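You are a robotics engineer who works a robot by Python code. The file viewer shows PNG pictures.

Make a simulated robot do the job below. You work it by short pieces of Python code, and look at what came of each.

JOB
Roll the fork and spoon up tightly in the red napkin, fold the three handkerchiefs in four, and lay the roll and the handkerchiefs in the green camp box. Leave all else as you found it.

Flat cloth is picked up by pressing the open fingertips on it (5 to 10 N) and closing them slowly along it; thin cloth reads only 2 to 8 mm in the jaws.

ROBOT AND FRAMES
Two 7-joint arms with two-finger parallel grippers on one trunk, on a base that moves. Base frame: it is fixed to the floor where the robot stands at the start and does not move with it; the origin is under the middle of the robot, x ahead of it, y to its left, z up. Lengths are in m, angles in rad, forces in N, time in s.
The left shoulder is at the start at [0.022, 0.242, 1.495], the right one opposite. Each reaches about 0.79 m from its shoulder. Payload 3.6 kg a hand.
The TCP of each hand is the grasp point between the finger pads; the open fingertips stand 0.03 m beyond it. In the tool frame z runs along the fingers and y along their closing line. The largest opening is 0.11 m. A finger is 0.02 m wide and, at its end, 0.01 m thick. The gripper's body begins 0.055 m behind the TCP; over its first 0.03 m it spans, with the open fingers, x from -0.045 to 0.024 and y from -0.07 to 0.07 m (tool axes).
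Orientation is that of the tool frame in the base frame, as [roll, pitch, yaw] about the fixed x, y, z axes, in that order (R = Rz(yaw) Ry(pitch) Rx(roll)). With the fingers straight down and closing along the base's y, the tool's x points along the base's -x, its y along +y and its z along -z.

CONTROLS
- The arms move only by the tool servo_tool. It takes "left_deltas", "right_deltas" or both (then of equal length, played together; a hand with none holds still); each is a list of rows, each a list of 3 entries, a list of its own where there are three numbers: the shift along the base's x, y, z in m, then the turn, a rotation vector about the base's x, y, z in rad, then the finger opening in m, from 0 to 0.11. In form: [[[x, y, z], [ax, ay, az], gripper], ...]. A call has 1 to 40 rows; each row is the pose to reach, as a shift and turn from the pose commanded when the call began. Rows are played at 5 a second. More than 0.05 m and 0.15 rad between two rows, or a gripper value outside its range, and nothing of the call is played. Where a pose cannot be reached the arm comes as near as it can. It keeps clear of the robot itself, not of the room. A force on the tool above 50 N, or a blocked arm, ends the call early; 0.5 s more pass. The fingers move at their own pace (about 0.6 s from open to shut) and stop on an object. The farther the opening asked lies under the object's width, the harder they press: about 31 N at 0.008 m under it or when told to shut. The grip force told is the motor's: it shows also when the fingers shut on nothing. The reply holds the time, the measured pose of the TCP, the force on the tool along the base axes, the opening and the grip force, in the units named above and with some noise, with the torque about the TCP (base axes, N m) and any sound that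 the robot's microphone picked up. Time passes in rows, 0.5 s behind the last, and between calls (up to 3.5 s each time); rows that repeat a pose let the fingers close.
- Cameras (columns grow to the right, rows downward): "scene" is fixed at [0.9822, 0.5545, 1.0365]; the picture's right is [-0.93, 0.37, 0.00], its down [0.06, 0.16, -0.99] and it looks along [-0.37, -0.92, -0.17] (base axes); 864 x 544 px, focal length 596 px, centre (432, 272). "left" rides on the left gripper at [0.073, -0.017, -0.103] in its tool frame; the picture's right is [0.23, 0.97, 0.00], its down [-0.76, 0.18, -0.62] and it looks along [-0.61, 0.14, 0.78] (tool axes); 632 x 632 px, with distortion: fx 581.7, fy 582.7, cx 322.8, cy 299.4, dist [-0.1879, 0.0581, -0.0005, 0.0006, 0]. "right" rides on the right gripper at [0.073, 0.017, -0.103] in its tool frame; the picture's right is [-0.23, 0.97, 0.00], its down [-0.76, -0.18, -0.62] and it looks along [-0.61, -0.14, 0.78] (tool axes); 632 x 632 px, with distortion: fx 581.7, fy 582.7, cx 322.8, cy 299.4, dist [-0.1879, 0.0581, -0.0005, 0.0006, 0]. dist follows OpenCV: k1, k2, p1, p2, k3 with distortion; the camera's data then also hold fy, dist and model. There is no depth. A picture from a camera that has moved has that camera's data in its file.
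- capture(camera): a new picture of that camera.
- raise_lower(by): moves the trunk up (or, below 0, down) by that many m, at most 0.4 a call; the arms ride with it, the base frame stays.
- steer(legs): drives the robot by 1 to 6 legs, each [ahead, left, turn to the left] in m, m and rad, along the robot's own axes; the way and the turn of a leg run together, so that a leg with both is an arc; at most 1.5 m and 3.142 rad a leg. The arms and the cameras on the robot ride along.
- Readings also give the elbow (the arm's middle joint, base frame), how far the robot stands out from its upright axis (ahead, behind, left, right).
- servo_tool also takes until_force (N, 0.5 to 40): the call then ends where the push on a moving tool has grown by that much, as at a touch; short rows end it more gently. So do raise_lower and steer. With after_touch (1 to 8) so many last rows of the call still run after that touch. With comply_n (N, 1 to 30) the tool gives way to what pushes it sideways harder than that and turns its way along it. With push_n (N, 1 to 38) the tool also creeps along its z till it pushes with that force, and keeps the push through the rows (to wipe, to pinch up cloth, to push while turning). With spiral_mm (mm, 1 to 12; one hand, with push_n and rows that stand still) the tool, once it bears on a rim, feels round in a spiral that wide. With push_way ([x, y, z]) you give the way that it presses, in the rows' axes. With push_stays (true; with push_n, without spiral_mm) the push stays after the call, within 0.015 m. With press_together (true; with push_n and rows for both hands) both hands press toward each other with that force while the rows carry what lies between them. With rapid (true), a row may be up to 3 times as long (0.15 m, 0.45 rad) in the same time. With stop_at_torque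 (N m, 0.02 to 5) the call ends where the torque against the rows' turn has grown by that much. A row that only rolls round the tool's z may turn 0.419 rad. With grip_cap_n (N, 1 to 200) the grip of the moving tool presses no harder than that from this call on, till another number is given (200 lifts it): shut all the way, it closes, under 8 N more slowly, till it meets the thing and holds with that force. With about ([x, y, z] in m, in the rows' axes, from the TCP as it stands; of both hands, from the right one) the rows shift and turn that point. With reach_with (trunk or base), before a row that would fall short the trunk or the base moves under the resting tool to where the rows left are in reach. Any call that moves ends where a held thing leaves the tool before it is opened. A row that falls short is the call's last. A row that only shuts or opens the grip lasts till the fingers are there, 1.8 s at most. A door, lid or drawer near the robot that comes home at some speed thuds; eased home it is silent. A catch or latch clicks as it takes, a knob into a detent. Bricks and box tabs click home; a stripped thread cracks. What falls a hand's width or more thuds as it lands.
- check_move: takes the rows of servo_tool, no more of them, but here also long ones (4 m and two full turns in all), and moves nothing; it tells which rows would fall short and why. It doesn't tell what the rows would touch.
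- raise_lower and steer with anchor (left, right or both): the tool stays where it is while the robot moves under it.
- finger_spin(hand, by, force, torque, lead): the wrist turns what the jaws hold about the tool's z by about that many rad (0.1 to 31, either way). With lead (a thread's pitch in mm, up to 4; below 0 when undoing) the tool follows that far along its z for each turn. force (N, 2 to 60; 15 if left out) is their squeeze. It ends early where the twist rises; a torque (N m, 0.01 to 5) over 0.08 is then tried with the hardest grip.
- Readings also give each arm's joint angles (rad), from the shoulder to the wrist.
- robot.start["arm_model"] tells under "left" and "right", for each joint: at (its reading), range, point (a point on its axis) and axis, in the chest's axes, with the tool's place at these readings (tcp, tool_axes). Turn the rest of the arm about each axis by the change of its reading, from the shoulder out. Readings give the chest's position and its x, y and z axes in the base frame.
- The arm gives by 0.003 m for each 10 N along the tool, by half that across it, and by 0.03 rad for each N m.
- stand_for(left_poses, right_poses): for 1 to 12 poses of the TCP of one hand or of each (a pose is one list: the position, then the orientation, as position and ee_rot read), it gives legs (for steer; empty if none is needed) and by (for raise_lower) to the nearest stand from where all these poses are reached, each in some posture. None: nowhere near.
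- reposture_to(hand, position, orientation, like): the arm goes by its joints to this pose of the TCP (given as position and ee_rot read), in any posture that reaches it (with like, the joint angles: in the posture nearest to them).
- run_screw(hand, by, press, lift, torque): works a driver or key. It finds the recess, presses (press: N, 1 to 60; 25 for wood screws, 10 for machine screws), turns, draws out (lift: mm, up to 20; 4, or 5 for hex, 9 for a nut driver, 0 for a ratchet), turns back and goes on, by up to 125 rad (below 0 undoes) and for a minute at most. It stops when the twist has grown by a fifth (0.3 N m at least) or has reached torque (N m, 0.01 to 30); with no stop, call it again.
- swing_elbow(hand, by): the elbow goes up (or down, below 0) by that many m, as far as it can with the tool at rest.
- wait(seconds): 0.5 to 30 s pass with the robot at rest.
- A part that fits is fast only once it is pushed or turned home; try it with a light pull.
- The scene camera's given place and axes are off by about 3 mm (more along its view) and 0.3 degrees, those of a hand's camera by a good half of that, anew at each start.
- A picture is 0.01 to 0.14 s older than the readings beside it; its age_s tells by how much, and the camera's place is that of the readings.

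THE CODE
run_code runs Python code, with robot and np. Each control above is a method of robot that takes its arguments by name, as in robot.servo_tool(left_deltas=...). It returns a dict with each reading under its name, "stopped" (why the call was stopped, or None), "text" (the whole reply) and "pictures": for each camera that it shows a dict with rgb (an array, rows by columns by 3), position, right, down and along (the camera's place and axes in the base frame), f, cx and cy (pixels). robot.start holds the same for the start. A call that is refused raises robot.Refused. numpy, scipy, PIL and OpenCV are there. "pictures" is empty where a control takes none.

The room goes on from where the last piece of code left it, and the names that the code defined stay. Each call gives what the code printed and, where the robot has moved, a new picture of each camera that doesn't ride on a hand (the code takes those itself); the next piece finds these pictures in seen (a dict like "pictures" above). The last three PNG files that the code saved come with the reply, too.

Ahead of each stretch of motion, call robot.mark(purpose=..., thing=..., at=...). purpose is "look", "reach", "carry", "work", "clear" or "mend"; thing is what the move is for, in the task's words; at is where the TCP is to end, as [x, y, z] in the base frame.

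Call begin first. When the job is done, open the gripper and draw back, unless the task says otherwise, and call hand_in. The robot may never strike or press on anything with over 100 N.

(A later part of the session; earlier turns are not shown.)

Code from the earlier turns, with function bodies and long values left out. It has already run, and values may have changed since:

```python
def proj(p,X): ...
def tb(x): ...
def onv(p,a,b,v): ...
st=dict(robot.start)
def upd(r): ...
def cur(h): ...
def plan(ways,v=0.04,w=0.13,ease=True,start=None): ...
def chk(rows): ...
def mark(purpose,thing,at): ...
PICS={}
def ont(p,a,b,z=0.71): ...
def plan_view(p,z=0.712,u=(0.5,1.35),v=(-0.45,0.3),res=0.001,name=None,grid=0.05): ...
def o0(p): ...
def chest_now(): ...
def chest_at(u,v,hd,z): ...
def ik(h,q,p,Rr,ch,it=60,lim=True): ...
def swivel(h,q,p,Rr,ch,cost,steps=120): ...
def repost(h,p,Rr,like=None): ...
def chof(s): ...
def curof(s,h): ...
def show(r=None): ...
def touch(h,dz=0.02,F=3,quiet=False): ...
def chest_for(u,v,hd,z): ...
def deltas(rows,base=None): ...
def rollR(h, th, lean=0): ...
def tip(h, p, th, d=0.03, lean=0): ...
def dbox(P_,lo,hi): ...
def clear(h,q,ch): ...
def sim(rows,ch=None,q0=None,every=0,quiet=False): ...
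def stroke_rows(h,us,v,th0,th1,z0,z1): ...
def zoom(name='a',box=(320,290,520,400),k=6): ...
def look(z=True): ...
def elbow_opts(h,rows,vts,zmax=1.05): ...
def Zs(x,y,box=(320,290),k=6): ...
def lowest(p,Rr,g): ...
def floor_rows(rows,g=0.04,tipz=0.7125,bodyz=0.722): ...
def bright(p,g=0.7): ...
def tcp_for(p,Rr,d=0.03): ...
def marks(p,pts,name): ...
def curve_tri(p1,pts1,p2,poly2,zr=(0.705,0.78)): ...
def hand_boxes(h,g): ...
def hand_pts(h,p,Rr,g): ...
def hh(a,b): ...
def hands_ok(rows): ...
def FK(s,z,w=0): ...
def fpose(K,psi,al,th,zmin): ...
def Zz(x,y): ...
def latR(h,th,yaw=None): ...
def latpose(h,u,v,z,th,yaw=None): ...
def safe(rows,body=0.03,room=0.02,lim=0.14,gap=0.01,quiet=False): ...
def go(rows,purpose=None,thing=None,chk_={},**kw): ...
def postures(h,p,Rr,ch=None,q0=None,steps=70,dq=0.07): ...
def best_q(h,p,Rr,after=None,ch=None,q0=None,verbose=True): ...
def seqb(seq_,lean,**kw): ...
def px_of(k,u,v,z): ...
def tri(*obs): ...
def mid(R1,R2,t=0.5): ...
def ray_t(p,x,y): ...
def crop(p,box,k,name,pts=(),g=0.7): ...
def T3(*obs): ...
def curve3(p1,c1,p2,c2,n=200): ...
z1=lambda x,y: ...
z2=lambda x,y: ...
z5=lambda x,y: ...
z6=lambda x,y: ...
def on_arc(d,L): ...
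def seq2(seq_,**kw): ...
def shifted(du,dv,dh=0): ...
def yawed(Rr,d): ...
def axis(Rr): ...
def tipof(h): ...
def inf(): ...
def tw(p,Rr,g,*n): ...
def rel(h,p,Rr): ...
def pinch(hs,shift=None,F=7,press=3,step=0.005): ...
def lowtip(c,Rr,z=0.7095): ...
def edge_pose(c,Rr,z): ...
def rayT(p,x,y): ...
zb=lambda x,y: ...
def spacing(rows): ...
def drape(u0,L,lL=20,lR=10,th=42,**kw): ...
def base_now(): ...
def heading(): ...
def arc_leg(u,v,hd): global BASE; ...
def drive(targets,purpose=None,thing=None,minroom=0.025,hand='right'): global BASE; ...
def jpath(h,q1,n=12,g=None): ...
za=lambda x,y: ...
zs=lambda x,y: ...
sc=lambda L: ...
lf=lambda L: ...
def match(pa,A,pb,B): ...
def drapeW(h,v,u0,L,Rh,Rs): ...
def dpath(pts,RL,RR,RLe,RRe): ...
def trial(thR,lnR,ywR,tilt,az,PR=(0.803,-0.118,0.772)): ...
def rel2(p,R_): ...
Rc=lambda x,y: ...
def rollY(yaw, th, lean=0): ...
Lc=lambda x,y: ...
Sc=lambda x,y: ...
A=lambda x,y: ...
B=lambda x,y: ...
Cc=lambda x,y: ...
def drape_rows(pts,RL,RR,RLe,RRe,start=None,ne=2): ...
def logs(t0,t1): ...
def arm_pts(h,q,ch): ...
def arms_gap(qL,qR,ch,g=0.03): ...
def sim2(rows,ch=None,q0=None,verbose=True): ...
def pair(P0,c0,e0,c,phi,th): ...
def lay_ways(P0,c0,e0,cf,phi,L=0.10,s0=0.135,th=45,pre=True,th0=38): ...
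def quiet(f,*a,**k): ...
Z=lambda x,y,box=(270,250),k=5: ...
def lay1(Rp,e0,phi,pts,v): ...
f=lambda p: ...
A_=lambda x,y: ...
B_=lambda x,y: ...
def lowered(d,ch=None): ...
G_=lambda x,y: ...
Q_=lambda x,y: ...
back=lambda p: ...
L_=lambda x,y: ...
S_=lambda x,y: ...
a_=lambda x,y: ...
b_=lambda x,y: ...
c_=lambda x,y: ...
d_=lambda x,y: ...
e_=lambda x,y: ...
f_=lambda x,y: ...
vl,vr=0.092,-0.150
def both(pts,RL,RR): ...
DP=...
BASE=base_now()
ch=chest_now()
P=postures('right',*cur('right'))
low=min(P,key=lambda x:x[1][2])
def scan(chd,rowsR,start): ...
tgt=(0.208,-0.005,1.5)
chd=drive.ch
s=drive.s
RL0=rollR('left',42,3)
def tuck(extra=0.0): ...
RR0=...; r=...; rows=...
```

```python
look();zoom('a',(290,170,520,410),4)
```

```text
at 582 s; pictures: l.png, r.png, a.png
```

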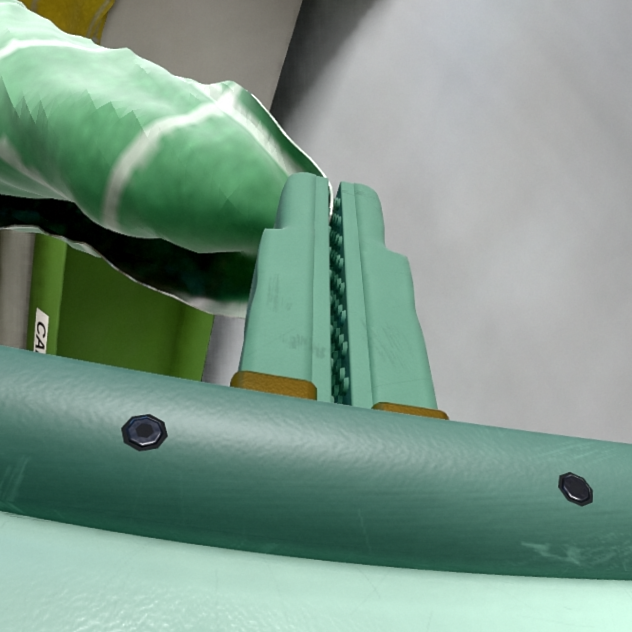

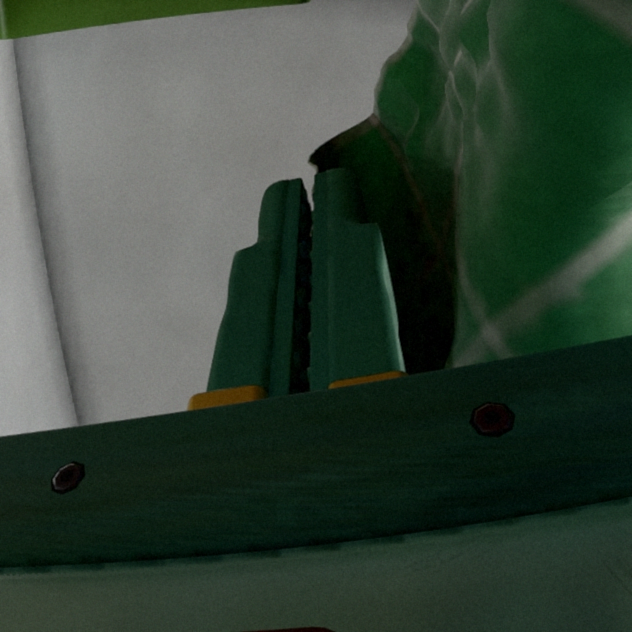

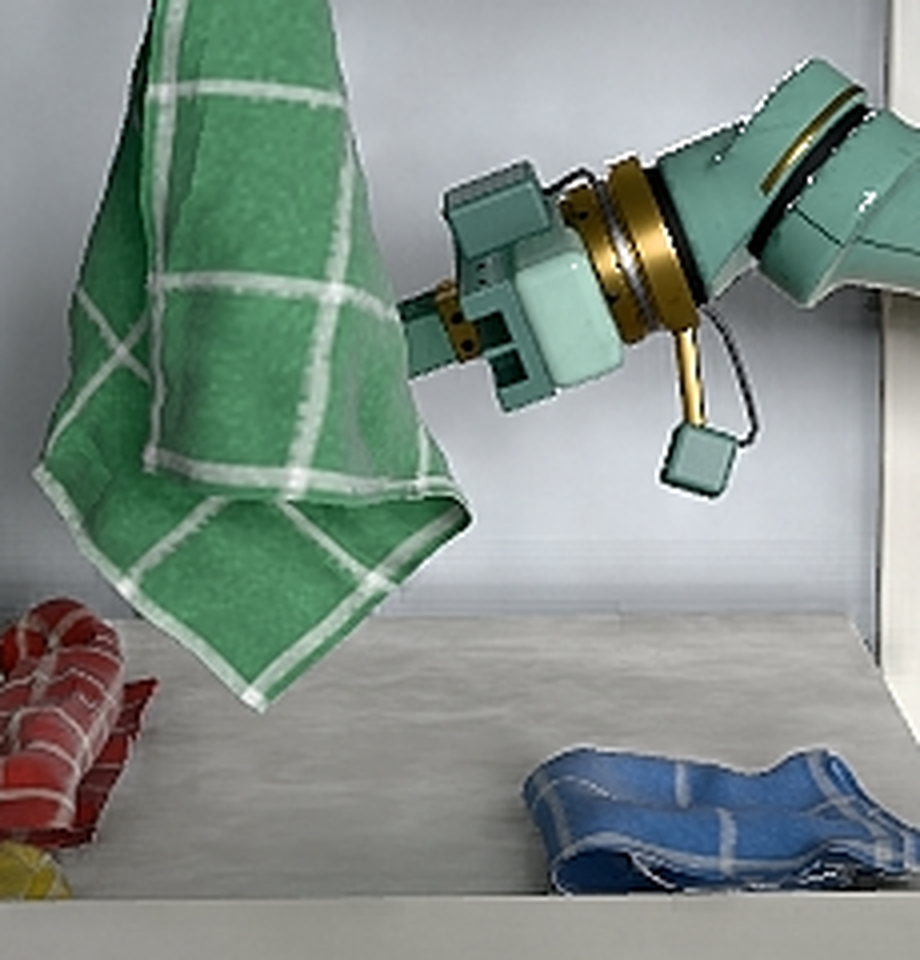

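```python
import inspect
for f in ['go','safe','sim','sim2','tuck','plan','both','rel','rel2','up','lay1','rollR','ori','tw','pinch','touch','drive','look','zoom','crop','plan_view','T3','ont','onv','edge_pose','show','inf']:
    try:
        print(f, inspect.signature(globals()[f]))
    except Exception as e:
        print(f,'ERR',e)
print(vl,vr)
print(len(rows['left']) if isinstance(rows,dict) else type(rows))
show()
```

```text
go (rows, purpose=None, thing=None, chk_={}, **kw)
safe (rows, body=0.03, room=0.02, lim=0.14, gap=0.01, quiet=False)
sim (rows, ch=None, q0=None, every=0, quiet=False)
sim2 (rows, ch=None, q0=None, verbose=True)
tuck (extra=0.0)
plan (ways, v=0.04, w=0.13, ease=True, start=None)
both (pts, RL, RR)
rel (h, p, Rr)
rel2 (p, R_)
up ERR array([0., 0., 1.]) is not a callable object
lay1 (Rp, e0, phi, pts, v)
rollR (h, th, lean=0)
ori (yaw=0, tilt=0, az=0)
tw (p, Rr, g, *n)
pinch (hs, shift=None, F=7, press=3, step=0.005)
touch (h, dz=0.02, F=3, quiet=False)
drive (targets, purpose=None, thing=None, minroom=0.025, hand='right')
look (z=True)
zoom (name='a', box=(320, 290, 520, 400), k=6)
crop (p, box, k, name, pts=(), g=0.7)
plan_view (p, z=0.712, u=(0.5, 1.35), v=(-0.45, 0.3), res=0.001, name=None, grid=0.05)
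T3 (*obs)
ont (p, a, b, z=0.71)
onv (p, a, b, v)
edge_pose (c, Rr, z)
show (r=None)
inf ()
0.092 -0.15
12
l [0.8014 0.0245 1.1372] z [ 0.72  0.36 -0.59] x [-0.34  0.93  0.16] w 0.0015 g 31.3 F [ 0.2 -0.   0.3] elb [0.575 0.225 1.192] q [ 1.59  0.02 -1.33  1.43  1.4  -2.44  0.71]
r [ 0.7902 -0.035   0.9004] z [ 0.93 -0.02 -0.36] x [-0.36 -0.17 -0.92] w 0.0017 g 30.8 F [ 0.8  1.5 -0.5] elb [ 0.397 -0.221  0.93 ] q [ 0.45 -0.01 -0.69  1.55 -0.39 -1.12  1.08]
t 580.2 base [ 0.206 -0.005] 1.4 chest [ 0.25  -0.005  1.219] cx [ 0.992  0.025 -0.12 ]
at 582 s; pictures: none, as the robot has not moved
```

```python
look(False)
zoom('a',(250,120,620,420),3)
print(type(rows), rows.keys() if isinstance(rows,dict) else None)
sim(rows,every=2)
print(safe(rows))
```

```text
<class 'dict'> dict_keys(['left', 'right'])
    0 [ 1.57  0.07 -1.32  1.49  1.39 -2.4   0.67] 0.0 [0.575 0.24  1.186] 0.325 0.14
    2 [ 1.53  0.17 -1.31  1.59  1.35 -2.3   0.59] 0.0 [0.572 0.269 1.175] 0.314 0.154
    4 [ 1.49  0.25 -1.29  1.68  1.31 -2.2   0.51] 0.0 [0.566 0.296 1.162] 0.301 0.166
    6 [ 1.44  0.33 -1.28  1.76  1.27 -2.09  0.43] 0.0 [0.558 0.319 1.149] 0.289 0.176
    8 [ 1.38  0.4  -1.28  1.83  1.22 -1.98  0.35] 0.0 [0.547 0.341 1.134] 0.276 0.185
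    10 [ 1.32  0.47 -1.28  1.89  1.17 -1.86  0.27] 0.0 [0.534 0.361 1.119] 0.265 0.192
left q [ 1.28  0.5  -1.28  1.92  1.14 -1.8   0.24] err 0.0000 elbow [0.526 0.371 1.111] room 0.259 body 0.140 limit 0.46
    0 [ 0.46  0.05 -0.69  1.62 -0.24 -1.18  0.92] 0.0 [ 0.402 -0.239  0.931] 0.103 0.08
    2 [ 0.51  0.15 -0.68  1.73  0.02 -1.34  0.65] 0.0 [ 0.415 -0.271  0.938] 0.069 0.103
    4 [ 0.56  0.22 -0.67  1.8   0.24 -1.52  0.44] 0.0 [ 0.43  -0.292  0.948] 0.044 0.119
    6 [ 0.63  0.25 -0.66  1.85  0.43 -1.72  0.26] 0.0 [ 0.447 -0.301  0.96 ] 0.032 0.13
    8 [ 0.69  0.25 -0.64  1.89  0.6  -1.97  0.11] 0.0 [ 0.461 -0.302  0.971] 0.03 0.135
    10 [ 0.73  0.22 -0.62  1.93  0.76 -2.25  0.  ] 0.0 [ 0.473 -0.292  0.978] 0.04 0.133
right q [ 0.75  0.18 -0.6   1.95  0.83 -2.41 -0.04] err 0.0000 elbow [ 0.478 -0.282  0.981] room 0.030 body 0.080 limit 0.45
left q [ 1.28  0.5  -1.28  1.92  1.14 -1.8   0.24] err 0.0000 elbow [0.526 0.371 1.111] room 0.259 body 0.140 limit 0.46
right q [ 0.75  0.18 -0.6   1.95  0.83 -2.41 -0.04] err 0.0000 elbow [ 0.478 -0.282  0.981] room 0.030 body 0.080 limit 0.45
hands gap 0.103 (row 3), lowest body z 0.843, room 0.187
True
at 584 s; pictures: l.png, r.png, a.png
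```

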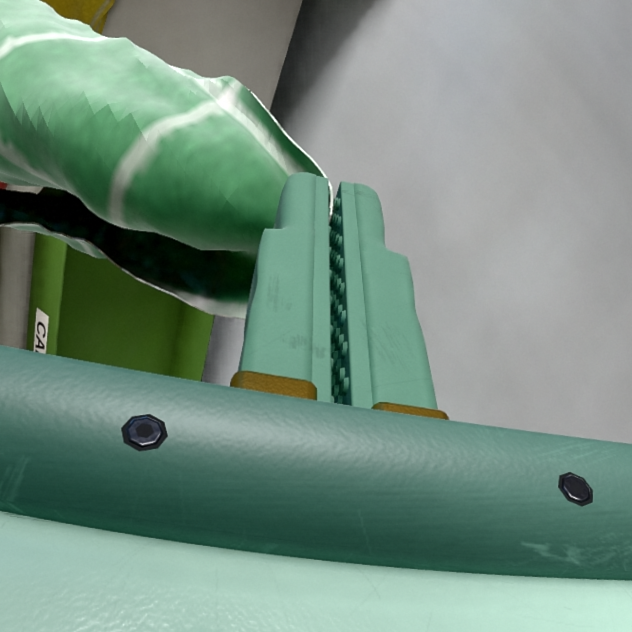

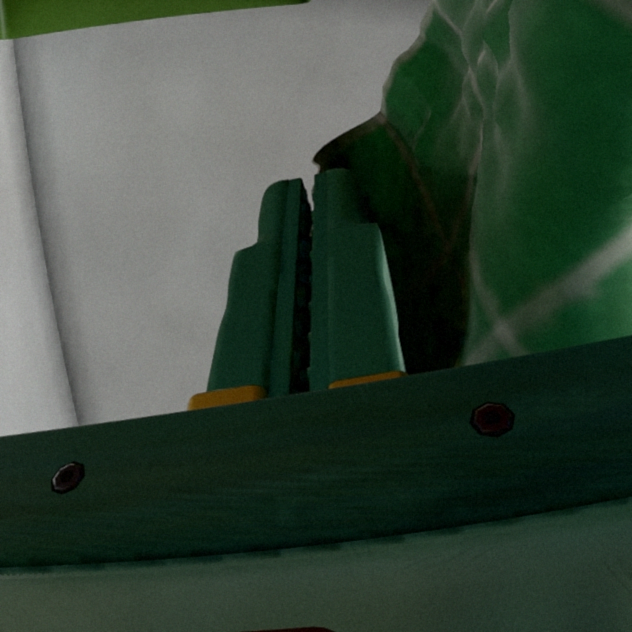

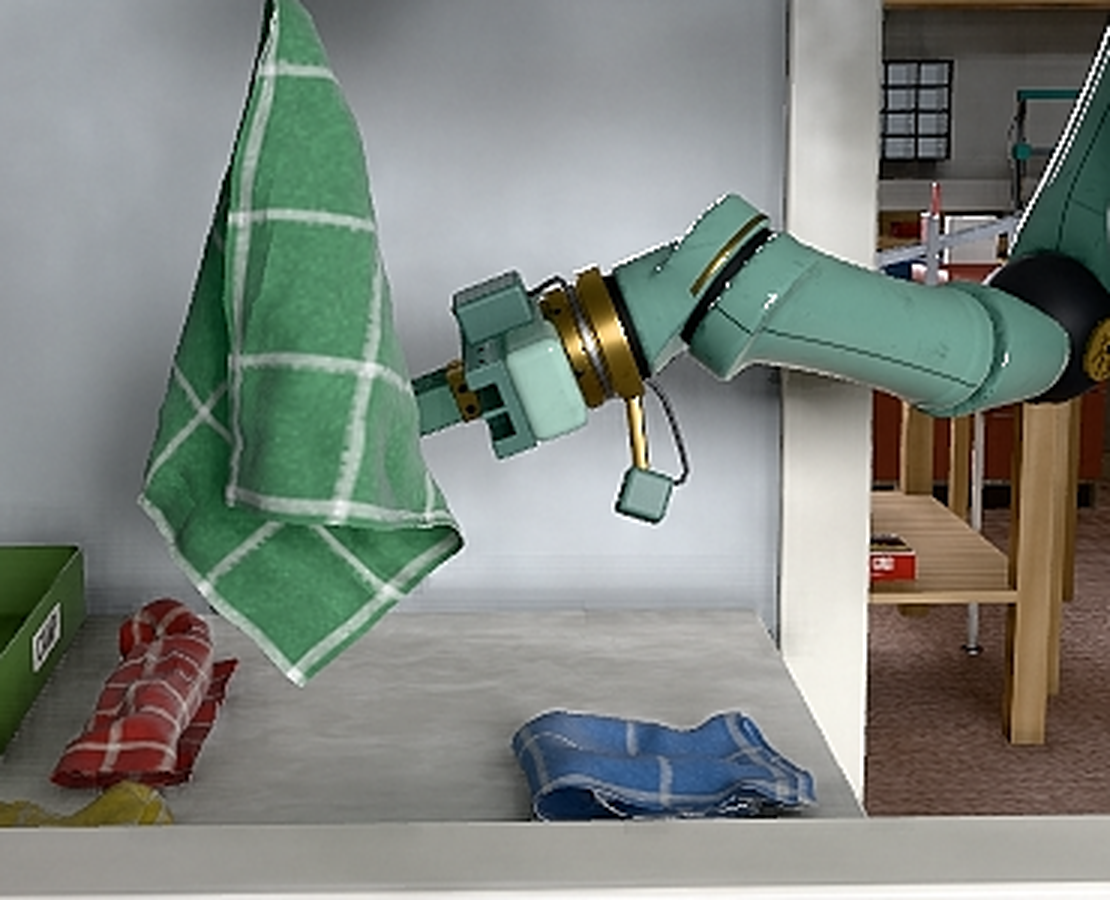

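```python
r=go(rows,'work','green handkerchief')
print(r['stopped'] if r else None)
show()
```

```text
left q [ 1.28  0.5  -1.28  1.92  1.14 -1.8   0.24] err 0.0000 elbow [0.526 0.371 1.111] room 0.259 body 0.140 limit 0.46
right q [ 0.75  0.18 -0.6   1.95  0.83 -2.41 -0.04] err 0.0000 elbow [ 0.478 -0.282  0.981] room 0.030 body 0.080 limit 0.45
hands gap 0.103 (row 3), lowest body z 0.843, room 0.187
  >> left joints allow a turn about the tool's z of: [3.491, -3.665]
  >> right joints allow a turn about the tool's z of: [1.745, -3.491]
l [0.7545 0.094  1.0185] z [ 0.67 -0.05 -0.74] x [ 0.03  1.   -0.04] w 0.0015 g 30.7 F [ 0.2 -0.2  0.5] elb [0.526 0.371 1.111] q [ 1.28  0.51 -1.27  1.92  1.14 -1.81  0.24]
r [ 0.7541 -0.1446  1.0165] z [ 0.66 -0.19 -0.73] x [-0.12 -0.98  0.14] w 0.0017 g 31.1 F [ 0.8  0.8 -0.3] elb [ 0.475 -0.28   0.98 ] q [ 0.74  0.18 -0.6   1.95  0.82 -2.4  -0.06]
t 587.9 base [ 0.206 -0.005] 1.4 chest [ 0.249 -0.005  1.22 ] cx [ 0.993  0.025 -0.119]
None
l [0.7545 0.094  1.0185] z [ 0.67 -0.05 -0.74] x [ 0.03  1.   -0.04] w 0.0015 g 30.7 F [ 0.2 -0.2  0.5] elb [0.526 0.371 1.111] q [ 1.28  0.51 -1.27  1.92  1.14 -1.81  0.24]
r [ 0.7541 -0.1446  1.0165] z [ 0.66 -0.19 -0.73] x [-0.12 -0.98  0.14] w 0.0017 g 31.1 F [ 0.8  0.8 -0.3] elb [ 0.475 -0.28   0.98 ] q [ 0.74  0.18 -0.6   1.95  0.82 -2.4  -0.06]
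t 587.9 base [ 0.206 -0.005] 1.4 chest [ 0.249 -0.005  1.22 ] cx [ 0.993  0.025 -0.119]
at 588 s; pictures: scene
```

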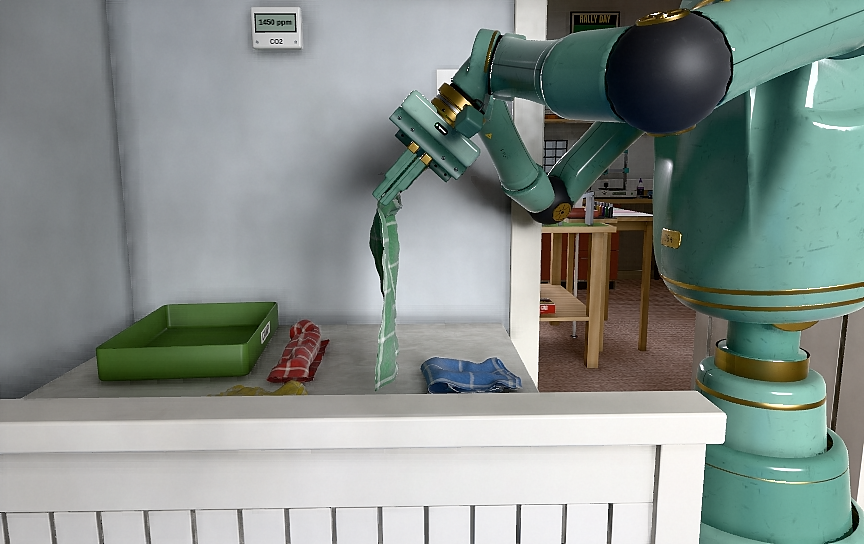

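```python
look(False)
zoom('a',(300,170,540,420),4)
```

```text
at 589 s; pictures: l.png, r.png, a.png
```

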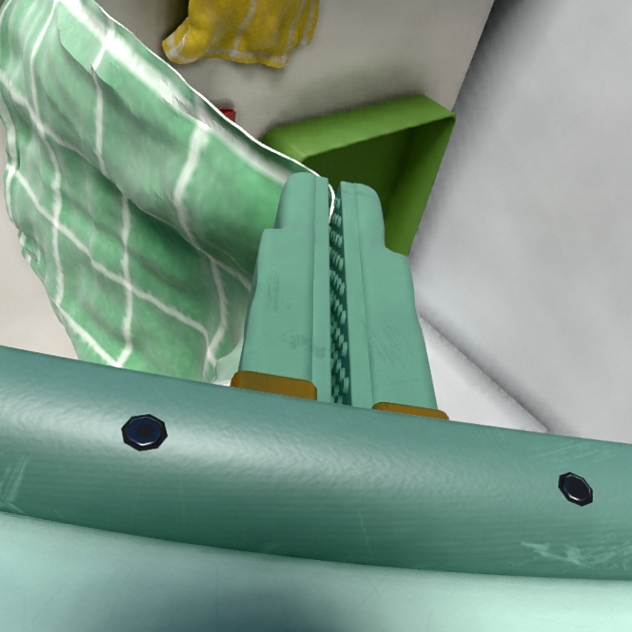

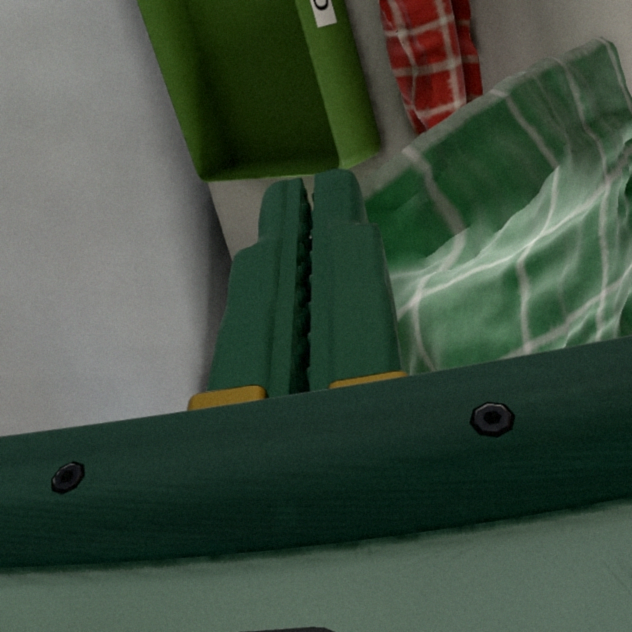

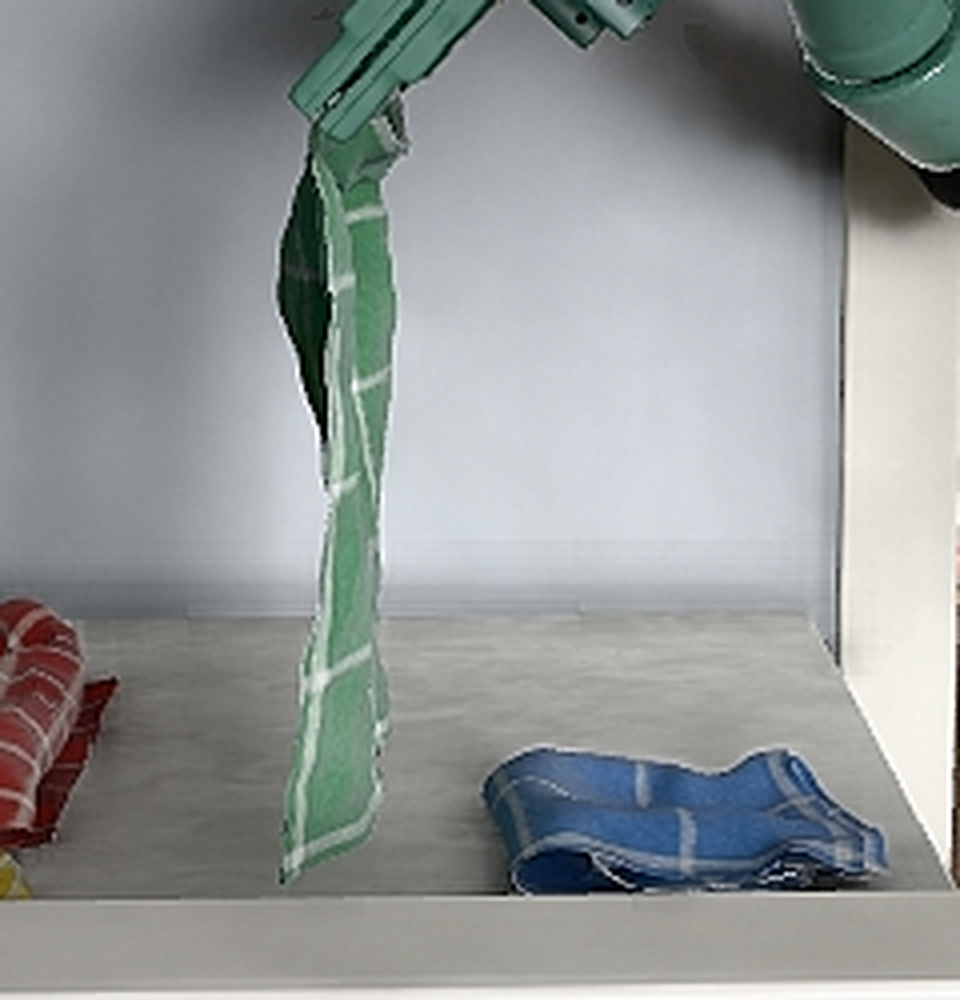

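```python
print(PICS.keys())
sz=PICS['sz']; pr=PICS['r']; pl=PICS['l']
print(T3((sz,370.75,390.5),(pr,604,38)))
print(onv(sz,370.75,390.5,0.10))
crop(pr,(330,0,632,300),3,'a')
crop(pl,(0,0,330,400),2.5,'b')
```

```text
dict_keys(['l1', 'r1', 'l2', 'r2', 'r3', 'r4', 'l4', 's5', 'r5', 'l6', 'r6', 'l', 'r', 'sz', 'r0', 'l0', 's', 'rollL', 'rollR', 'rollS', 'b1', 'b2', 'b3', 'b4', 'b5', 'b5s', 'b6', 'b7', 'f1l', 'f1r', 'f2l', 'c1', 'c1s', 'c2', 'c3', 'c3s', 'c4', 'blue_l', 'blue_r', 'y1l', 'y1r', 'y2r', 'y3l', 'y3s', 'y4l', 'y4s', 'y5l', 'y5s', 'y6l', 'y6s', 'y7l', 'y7s', 'y8l', 'y8s', 'y8r', 'y9l', 'y9s', 'y10l', 'yd_r', 'pl', 'pr', 'y20l', 'y20r', 'y20s', 'y21l', 'y21s', 'y22l', 'y22s', 'y23l', 'y23s', 'y24l', 'y24r', 'y24s', 'tl', 'ts', 'y25r', 'y25s', 'y26r', 'y26s', 'y27r', 'y27s', 'y28r', 'y28s', 'y29r', 'y29s', 'y30l', 'y30s', 'y31l', 'y31s', 'y32l', 'y32s', 'y33l', 'y34l', 'h1l', 'h1r', 'h1s', 'h2l', 'h2r', 'h2s', 'g0r', 'g0l', 'g0s', 'g1r', 'g2r', 'g3r', 'g4r', 'g5r', 'g6r', 'g6s', 'g7l', 'g7r', 'g7s', 'g8l', 'g8r', 'g8s', 'g9l', 'g9r', 'g9s', 'g10r', 'g11r', 'g11l', 'g12r', 'g12s', 'g13r'])
(array([ 0.8183, -0.1428,  0.6544]), [0.0076, 0.0076])
[0.791 0.1   0.745]
at 589 s; pictures: a.png, b.png
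```

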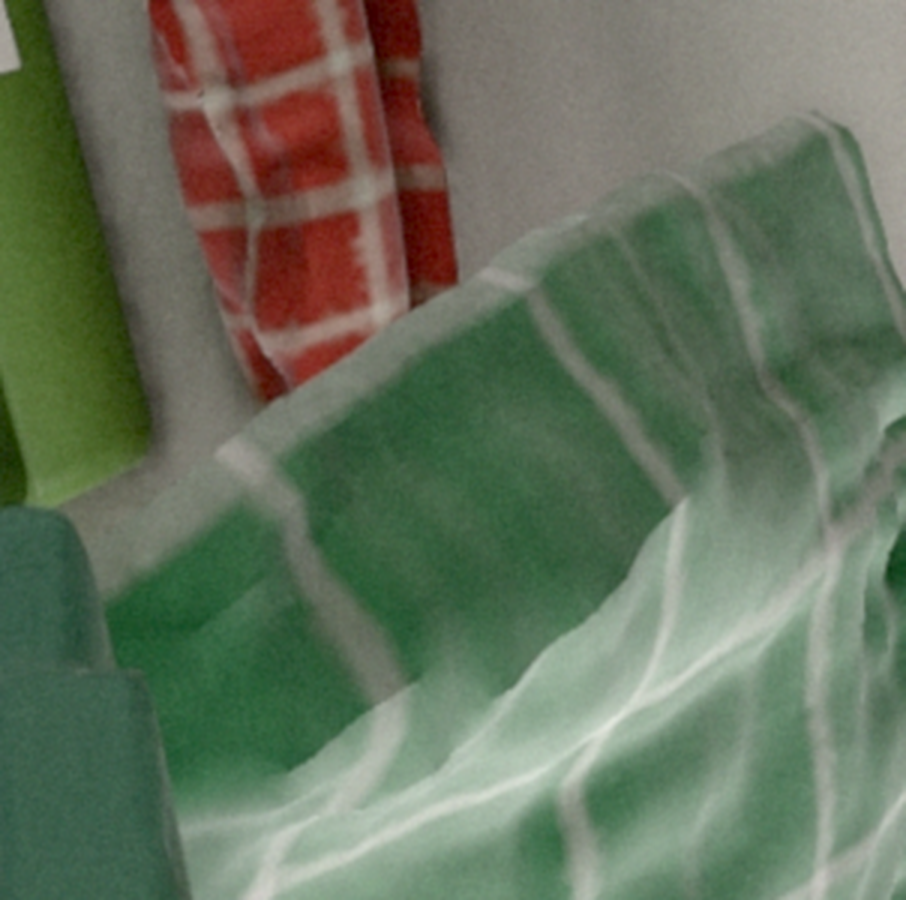

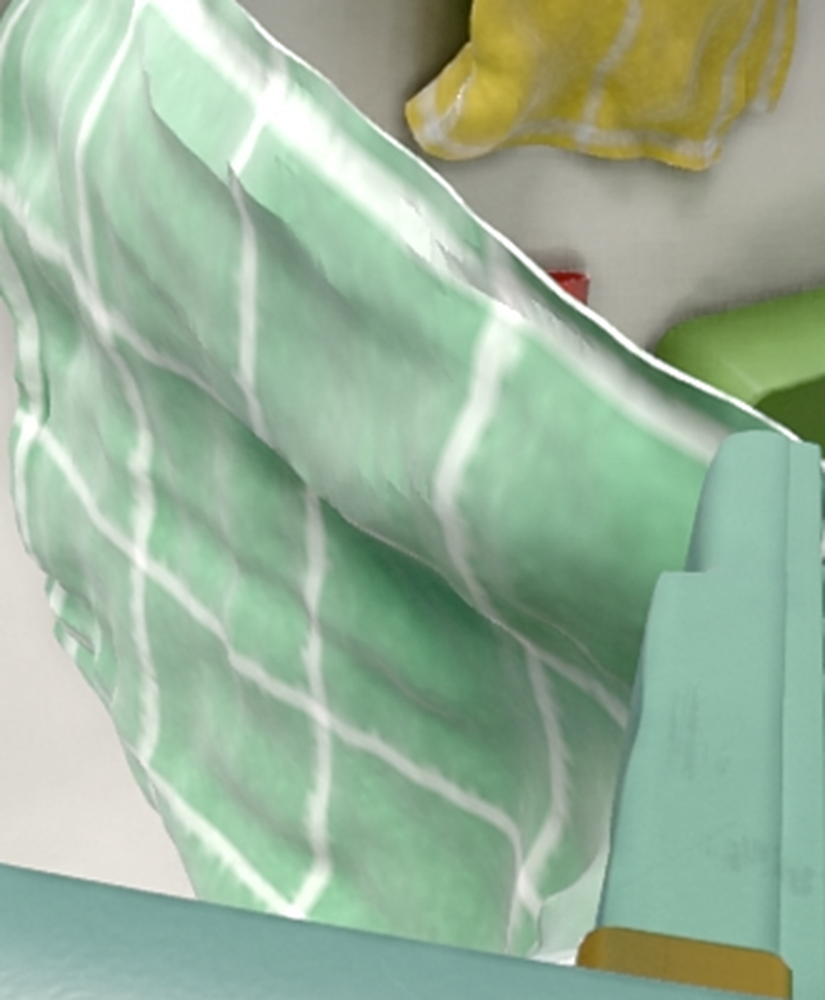

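```python
for z in (0.74,0.75): print(ont(pr,604,38,z), ont(pr,630,110,z), ont(pl,8,170,z), ont(pl,3,50,z), ont(pl,56,305,z))
print(proj(sz,ont(pr,604,38,0.745)))
print(ont(pl,165,45,0.72),ont(pl,285,65,0.712),ont(pl,312,42,0.712),ont(pl,190,10,0.72))
DP=[(0.735,0.975,4),(0.742,0.946,3),(0.777,0.929,3),(0.846,0.855,6),(0.85,0.825,3),(0.812,0.797,3),(0.775,0.76,3),(0.757,0.726,3)]
rows=plan(both(DP,RL0,RR0))
sim(rows,every=3)
```

```text
[ 0.7946 -0.1539  0.74  ] [ 0.7812 -0.112   0.74  ] [ 0.7642 -0.039   0.74  ] [0.7675 0.0396 0.74  ] [ 0.7886 -0.1692  0.74  ]
[ 0.7909 -0.1551  0.75  ] [ 0.7779 -0.1145  0.75  ] [ 0.7616 -0.0328  0.75  ] [0.7648 0.0435 0.75  ] [ 0.7853 -0.1592  0.75  ]
[[364.0132628  399.74834439]]
[0.8848 0.0253 0.72  ] [ 1.0077 -0.0022  0.712 ] [1.033  0.0176 0.712 ] [0.902  0.0498 0.72  ]
    0 [ 1.26  0.52 -1.28  1.98  1.14 -1.85  0.29] 0.0 [0.522 0.375 1.108] 0.257 0.196
    3 [ 1.22  0.54 -1.32  2.06  1.1  -1.88  0.35] 0.0001 [0.514 0.38  1.096] 0.247 0.182
    6 [ 1.17  0.54 -1.35  2.    1.   -1.78  0.31] 0.0 [0.508 0.379 1.084] 0.234 0.192
    9 [ 1.18  0.5  -1.35  1.84  0.94 -1.63  0.19] 0.0 [0.513 0.368 1.083] 0.229 0.191
    12 [ 1.17  0.43 -1.37  1.61  0.85 -1.42  0.06] 0.0 [0.519 0.349 1.076] 0.217 0.182
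    15 [ 1.15  0.36 -1.4   1.39  0.76 -1.24 -0.04] 0.0 [0.522 0.327 1.067] 0.198 0.171
    18 [ 1.12  0.33 -1.43  1.29  0.7  -1.14 -0.06] 0.0002 [0.519 0.317 1.057] 0.178 0.165
    21 [ 1.03  0.37 -1.44  1.4   0.6  -1.18  0.05] 0.0 [0.501 0.33  1.037] 0.153 0.166
    24 [ 0.94  0.39 -1.47  1.45  0.48 -1.18  0.14] 0.0 [0.481 0.335 1.016] 0.122 0.164
    27 [ 0.88  0.38 -1.5   1.4   0.38 -1.12  0.18] 0.0 [0.469 0.33  1.002] 0.096 0.158
left q [ 0.88  0.38 -1.5   1.4   0.38 -1.12  0.18] err 0.0002 elbow [0.469 0.33  1.002] room 0.096 body 0.158 limit 0.46
    0 [ 0.69  0.18 -0.59  2.01  0.82 -2.44 -0.04] 0.0 [ 0.465 -0.279  0.971] 0.053 0.124
    3 [ 0.62  0.19 -0.62  2.08  0.79 -2.45 -0.01] 0.0001 [ 0.445 -0.284  0.958] 0.049 0.12
    6 [ 0.62  0.26 -0.69  2.02  0.73 -2.29 -0.01] 0.0 [ 0.443 -0.305  0.961] 0.029 0.131
    9 [ 0.7   0.29 -0.74  1.87  0.69 -2.11 -0.06] 0.0 [ 0.462 -0.312  0.976] 0.02 0.141
    12 [ 0.78  0.3  -0.82  1.64  0.6  -1.85 -0.13] 0.0 [ 0.48  -0.313  0.991] 0.019 0.147
    15 [ 0.83  0.28 -0.9   1.43  0.52 -1.63 -0.17] 0.0 [ 0.49  -0.305  0.998] 0.027 0.146
    18 [ 0.83  0.27 -0.94  1.33  0.46 -1.51 -0.17] 0.0002 [ 0.489 -0.3    0.996] 0.032 0.143
    21 [ 0.72  0.31 -0.96  1.43  0.4  -1.53 -0.1 ] 0.0 [ 0.463 -0.312  0.977] 0.02 0.142
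    24 [ 0.63  0.33 -1.    1.47  0.31 -1.5  -0.03] 0.0 [ 0.438 -0.321  0.962] 0.014 0.139
    27 [ 0.59  0.33 -1.05  1.42  0.23 -1.42  0.02] 0.0 [ 0.426 -0.319  0.954] 0.019 0.135
right q [ 0.59  0.33 -1.05  1.42  0.23 -1.42  0.02] err 0.0002 elbow [ 0.426 -0.319  0.954] room 0.014 body 0.119 limit 0.39
at 589 s; pictures: none, as the robot has not moved
```

```python
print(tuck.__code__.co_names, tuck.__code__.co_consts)
mark('work','green handkerchief',tipof('right')) if False else None
r=tuck()
show()
```

```text
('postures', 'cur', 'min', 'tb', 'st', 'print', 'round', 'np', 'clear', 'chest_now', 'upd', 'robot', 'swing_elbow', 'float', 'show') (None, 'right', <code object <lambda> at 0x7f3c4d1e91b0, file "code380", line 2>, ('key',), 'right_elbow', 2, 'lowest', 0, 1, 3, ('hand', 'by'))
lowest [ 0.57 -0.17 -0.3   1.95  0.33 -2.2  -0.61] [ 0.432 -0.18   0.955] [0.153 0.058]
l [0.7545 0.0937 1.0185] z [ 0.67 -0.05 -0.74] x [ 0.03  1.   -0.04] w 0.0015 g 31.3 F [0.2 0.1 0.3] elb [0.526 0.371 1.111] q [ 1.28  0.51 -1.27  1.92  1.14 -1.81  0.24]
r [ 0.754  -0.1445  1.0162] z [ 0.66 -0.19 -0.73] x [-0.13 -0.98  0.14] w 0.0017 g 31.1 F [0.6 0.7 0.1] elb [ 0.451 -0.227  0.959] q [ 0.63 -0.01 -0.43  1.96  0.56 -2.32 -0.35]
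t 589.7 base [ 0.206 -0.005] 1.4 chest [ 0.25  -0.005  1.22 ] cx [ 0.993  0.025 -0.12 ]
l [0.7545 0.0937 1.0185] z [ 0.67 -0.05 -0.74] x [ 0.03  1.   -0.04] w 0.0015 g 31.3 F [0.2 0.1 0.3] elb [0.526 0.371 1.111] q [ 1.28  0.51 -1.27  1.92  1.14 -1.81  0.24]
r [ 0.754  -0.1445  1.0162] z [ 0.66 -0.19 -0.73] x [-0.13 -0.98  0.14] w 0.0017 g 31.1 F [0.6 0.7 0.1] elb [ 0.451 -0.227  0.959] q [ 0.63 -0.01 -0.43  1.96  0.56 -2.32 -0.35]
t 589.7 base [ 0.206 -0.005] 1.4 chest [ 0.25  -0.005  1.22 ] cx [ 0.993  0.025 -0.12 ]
at 590 s; pictures: scene
```

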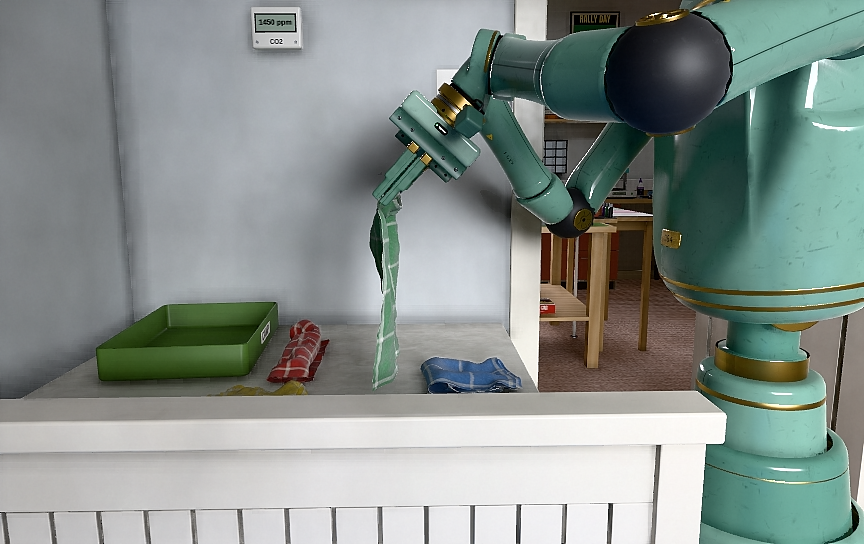

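```python
rows=plan(both([(0.734,0.978,5),(0.736,0.957,4),(0.79,0.946,4),(0.812,0.922,3)],RL0,RR0))
r=go(rows,'work','green handkerchief')
print(r['stopped'])
look(False); zoom('a',(280,200,540,420),4)
```

```text
left q [ 1.2   0.45 -1.34  1.68  0.91 -1.52  0.08] err 0.0002 elbow [0.521 0.355 1.085] room 0.229 body 0.181 limit 0.45
right q [ 0.66  0.13 -0.56  1.71  0.47 -1.95 -0.34] err 0.0001 elbow [ 0.457 -0.267  0.963] room 0.065 body 0.079 limit 0.39
hands gap 0.129 (row 4), lowest body z 0.931, room 0.175
  >> left joints allow a turn about the tool's z of: [3.665, -3.84]
  >> right joints allow a turn about the tool's z of: [1.396, -3.316]
l [0.7921 0.0935 0.944 ] z [ 0.67 -0.05 -0.74] x [ 0.03  1.   -0.03] w 0.0015 g 31.0 F [-0.1  0.2  0.1] elb [0.521 0.354 1.084] q [ 1.19  0.45 -1.34  1.68  0.91 -1.52  0.08]
r [ 0.7925 -0.1443  0.9447] z [ 0.65 -0.19 -0.73] x [-0.12 -0.98  0.14] w 0.0017 g 30.9 F [ 0.5  0.8 -0.1] elb [ 0.456 -0.262  0.962] q [ 0.65  0.12 -0.54  1.71  0.46 -1.95 -0.36]
t 593.9 base [ 0.206 -0.005] 1.4 chest [ 0.249 -0.005  1.22 ] cx [ 0.993  0.025 -0.12 ]
None
at 594 s; pictures: scene, l.png, r.png, a.png
```

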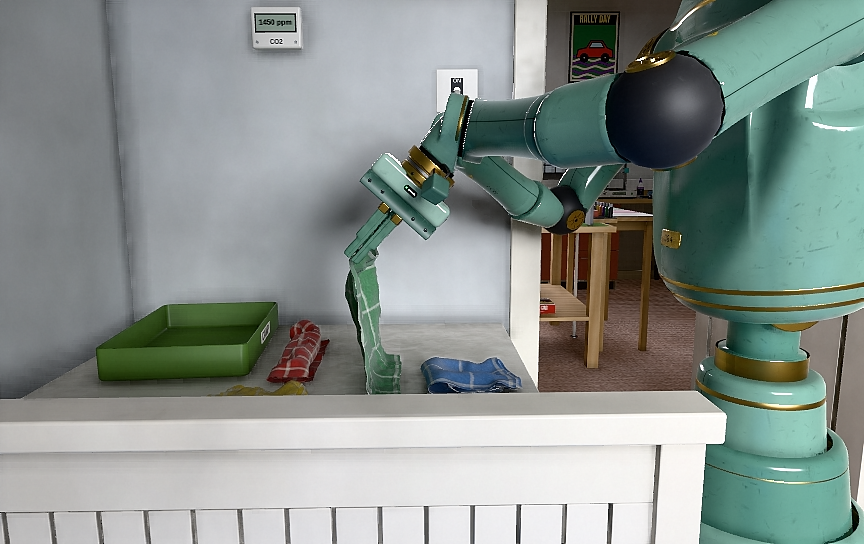

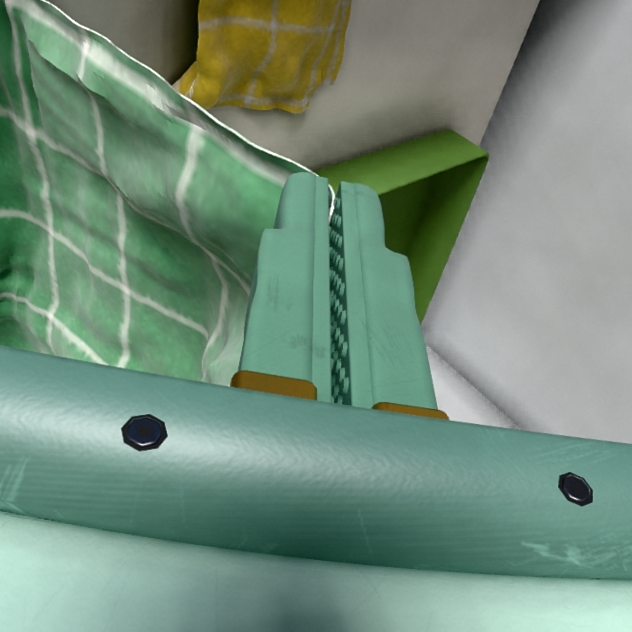

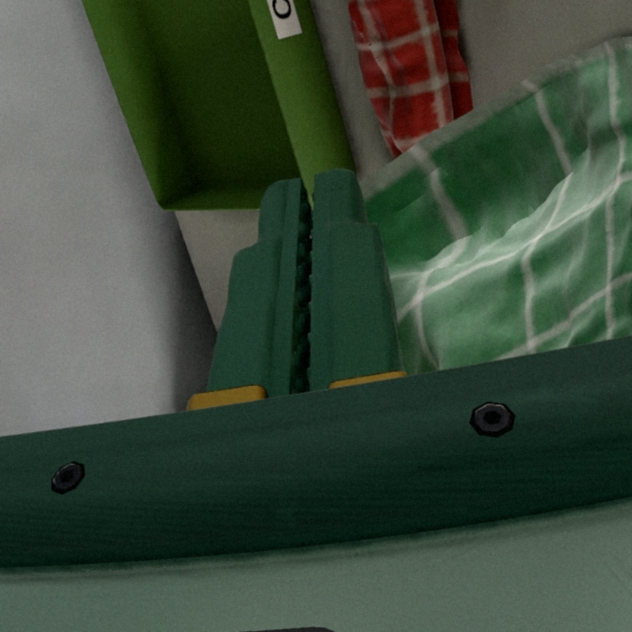

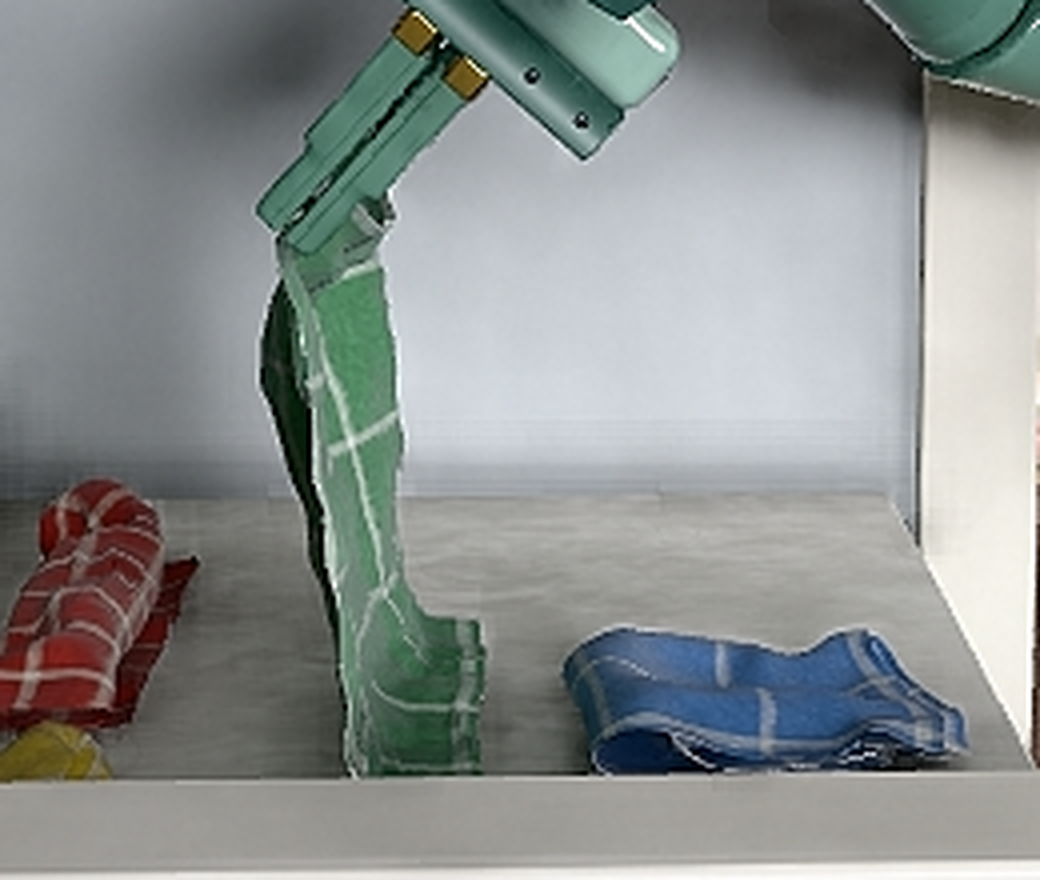

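```python
sz=PICS['sz']
for p in [(480,622),(486,655),(478,708),(480,770)]:
    print(ont(sz,280+p[0]/4,200+p[1]/4,0.712))
rows=plan(both([(0.85,0.868,5),(0.856,0.845,2)],RL0,RR0))
sim(rows,every=2)
```

```text
[ 0.7594 -0.1557  0.712 ]
[ 0.7554 -0.1099  0.712 ]
[ 0.7568 -0.0441  0.712 ]
[0.754  0.0231 0.712 ]
    0 [ 1.19  0.43 -1.34  1.62  0.89 -1.47  0.04] 0.0 [0.522 0.348 1.081] 0.223 0.182
    2 [ 1.18  0.39 -1.36  1.5   0.84 -1.36 -0.01] 0.0 [0.524 0.338 1.076] 0.215 0.177
    4 [ 1.16  0.36 -1.37  1.4   0.79 -1.27 -0.06] 0.0 [0.524 0.328 1.07 ] 0.206 0.172
    6 [ 1.14  0.33 -1.39  1.32  0.74 -1.18 -0.08] 0.0 [0.523 0.318 1.063] 0.191 0.167
left q [ 1.14  0.33 -1.39  1.32  0.74 -1.18 -0.08] err 0.0000 elbow [0.523 0.318 1.063] room 0.191 body 0.167 limit 0.73
    0 [ 0.67  0.13 -0.56  1.65  0.44 -1.88 -0.37] 0.0 [ 0.46  -0.265  0.966] 0.067 0.114
    2 [ 0.7   0.14 -0.6   1.54  0.41 -1.76 -0.37] 0.0 [ 0.467 -0.269  0.971] 0.063 0.119
    4 [ 0.72  0.15 -0.64  1.44  0.37 -1.65 -0.38] 0.0 [ 0.471 -0.27   0.975] 0.062 0.12
    6 [ 0.73  0.15 -0.67  1.35  0.33 -1.55 -0.37] 0.0 [ 0.473 -0.27   0.976] 0.062 0.121
right q [ 0.73  0.15 -0.67  1.35  0.33 -1.55 -0.37] err 0.0000 elbow [ 0.473 -0.27   0.976] room 0.062 body 0.114 limit 0.53
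at 594 s; pictures: none, as the robot has not moved
```

```python
rows=plan(both([(0.858,0.866,5),(0.862,0.838,2),(0.845,0.822,2),(0.815,0.802,3)],RL0,RR0))
r=go(rows,'work','green handkerchief')
print(r['stopped'])
look(False); zoom('a',(280,240,540,420),4)
```

```text
left q [ 1.03  0.37 -1.42  1.41  0.61 -1.19  0.03] err 0.0002 elbow [0.502 0.329 1.037] room 0.156 body 0.164 limit 0.71
right q [ 0.6   0.19 -0.71  1.44  0.26 -1.51 -0.31] err 0.0002 elbow [ 0.439 -0.282  0.953] room 0.052 body 0.115 limit 0.53
hands gap 0.129 (row 0), lowest body z 0.811, room 0.073
  >> left joints allow a turn about the tool's z of: [3.84, -3.316]
  >> right joints allow a turn about the tool's z of: [1.745, -3.84]
l [0.7941 0.0932 0.8253] z [ 0.67 -0.06 -0.74] x [ 0.04  1.   -0.04] w 0.0015 g 31.3 F [0.2 0.2 0.2] elb [0.502 0.331 1.038] q [ 1.04  0.38 -1.43  1.41  0.61 -1.19  0.03]
r [ 0.7952 -0.1445  0.8237] z [ 0.66 -0.19 -0.73] x [-0.13 -0.98  0.14] w 0.0017 g 31.1 F [ 0.6  1.  -0.1] elb [ 0.438 -0.28   0.952] q [ 0.6   0.18 -0.7   1.44  0.25 -1.51 -0.32]
t 596.7 base [ 0.206 -0.005] 1.4 chest [ 0.249 -0.005  1.22 ] cx [ 0.993  0.025 -0.12 ]
None
at 597 s; pictures: scene, l.png, r.png, a.png
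```

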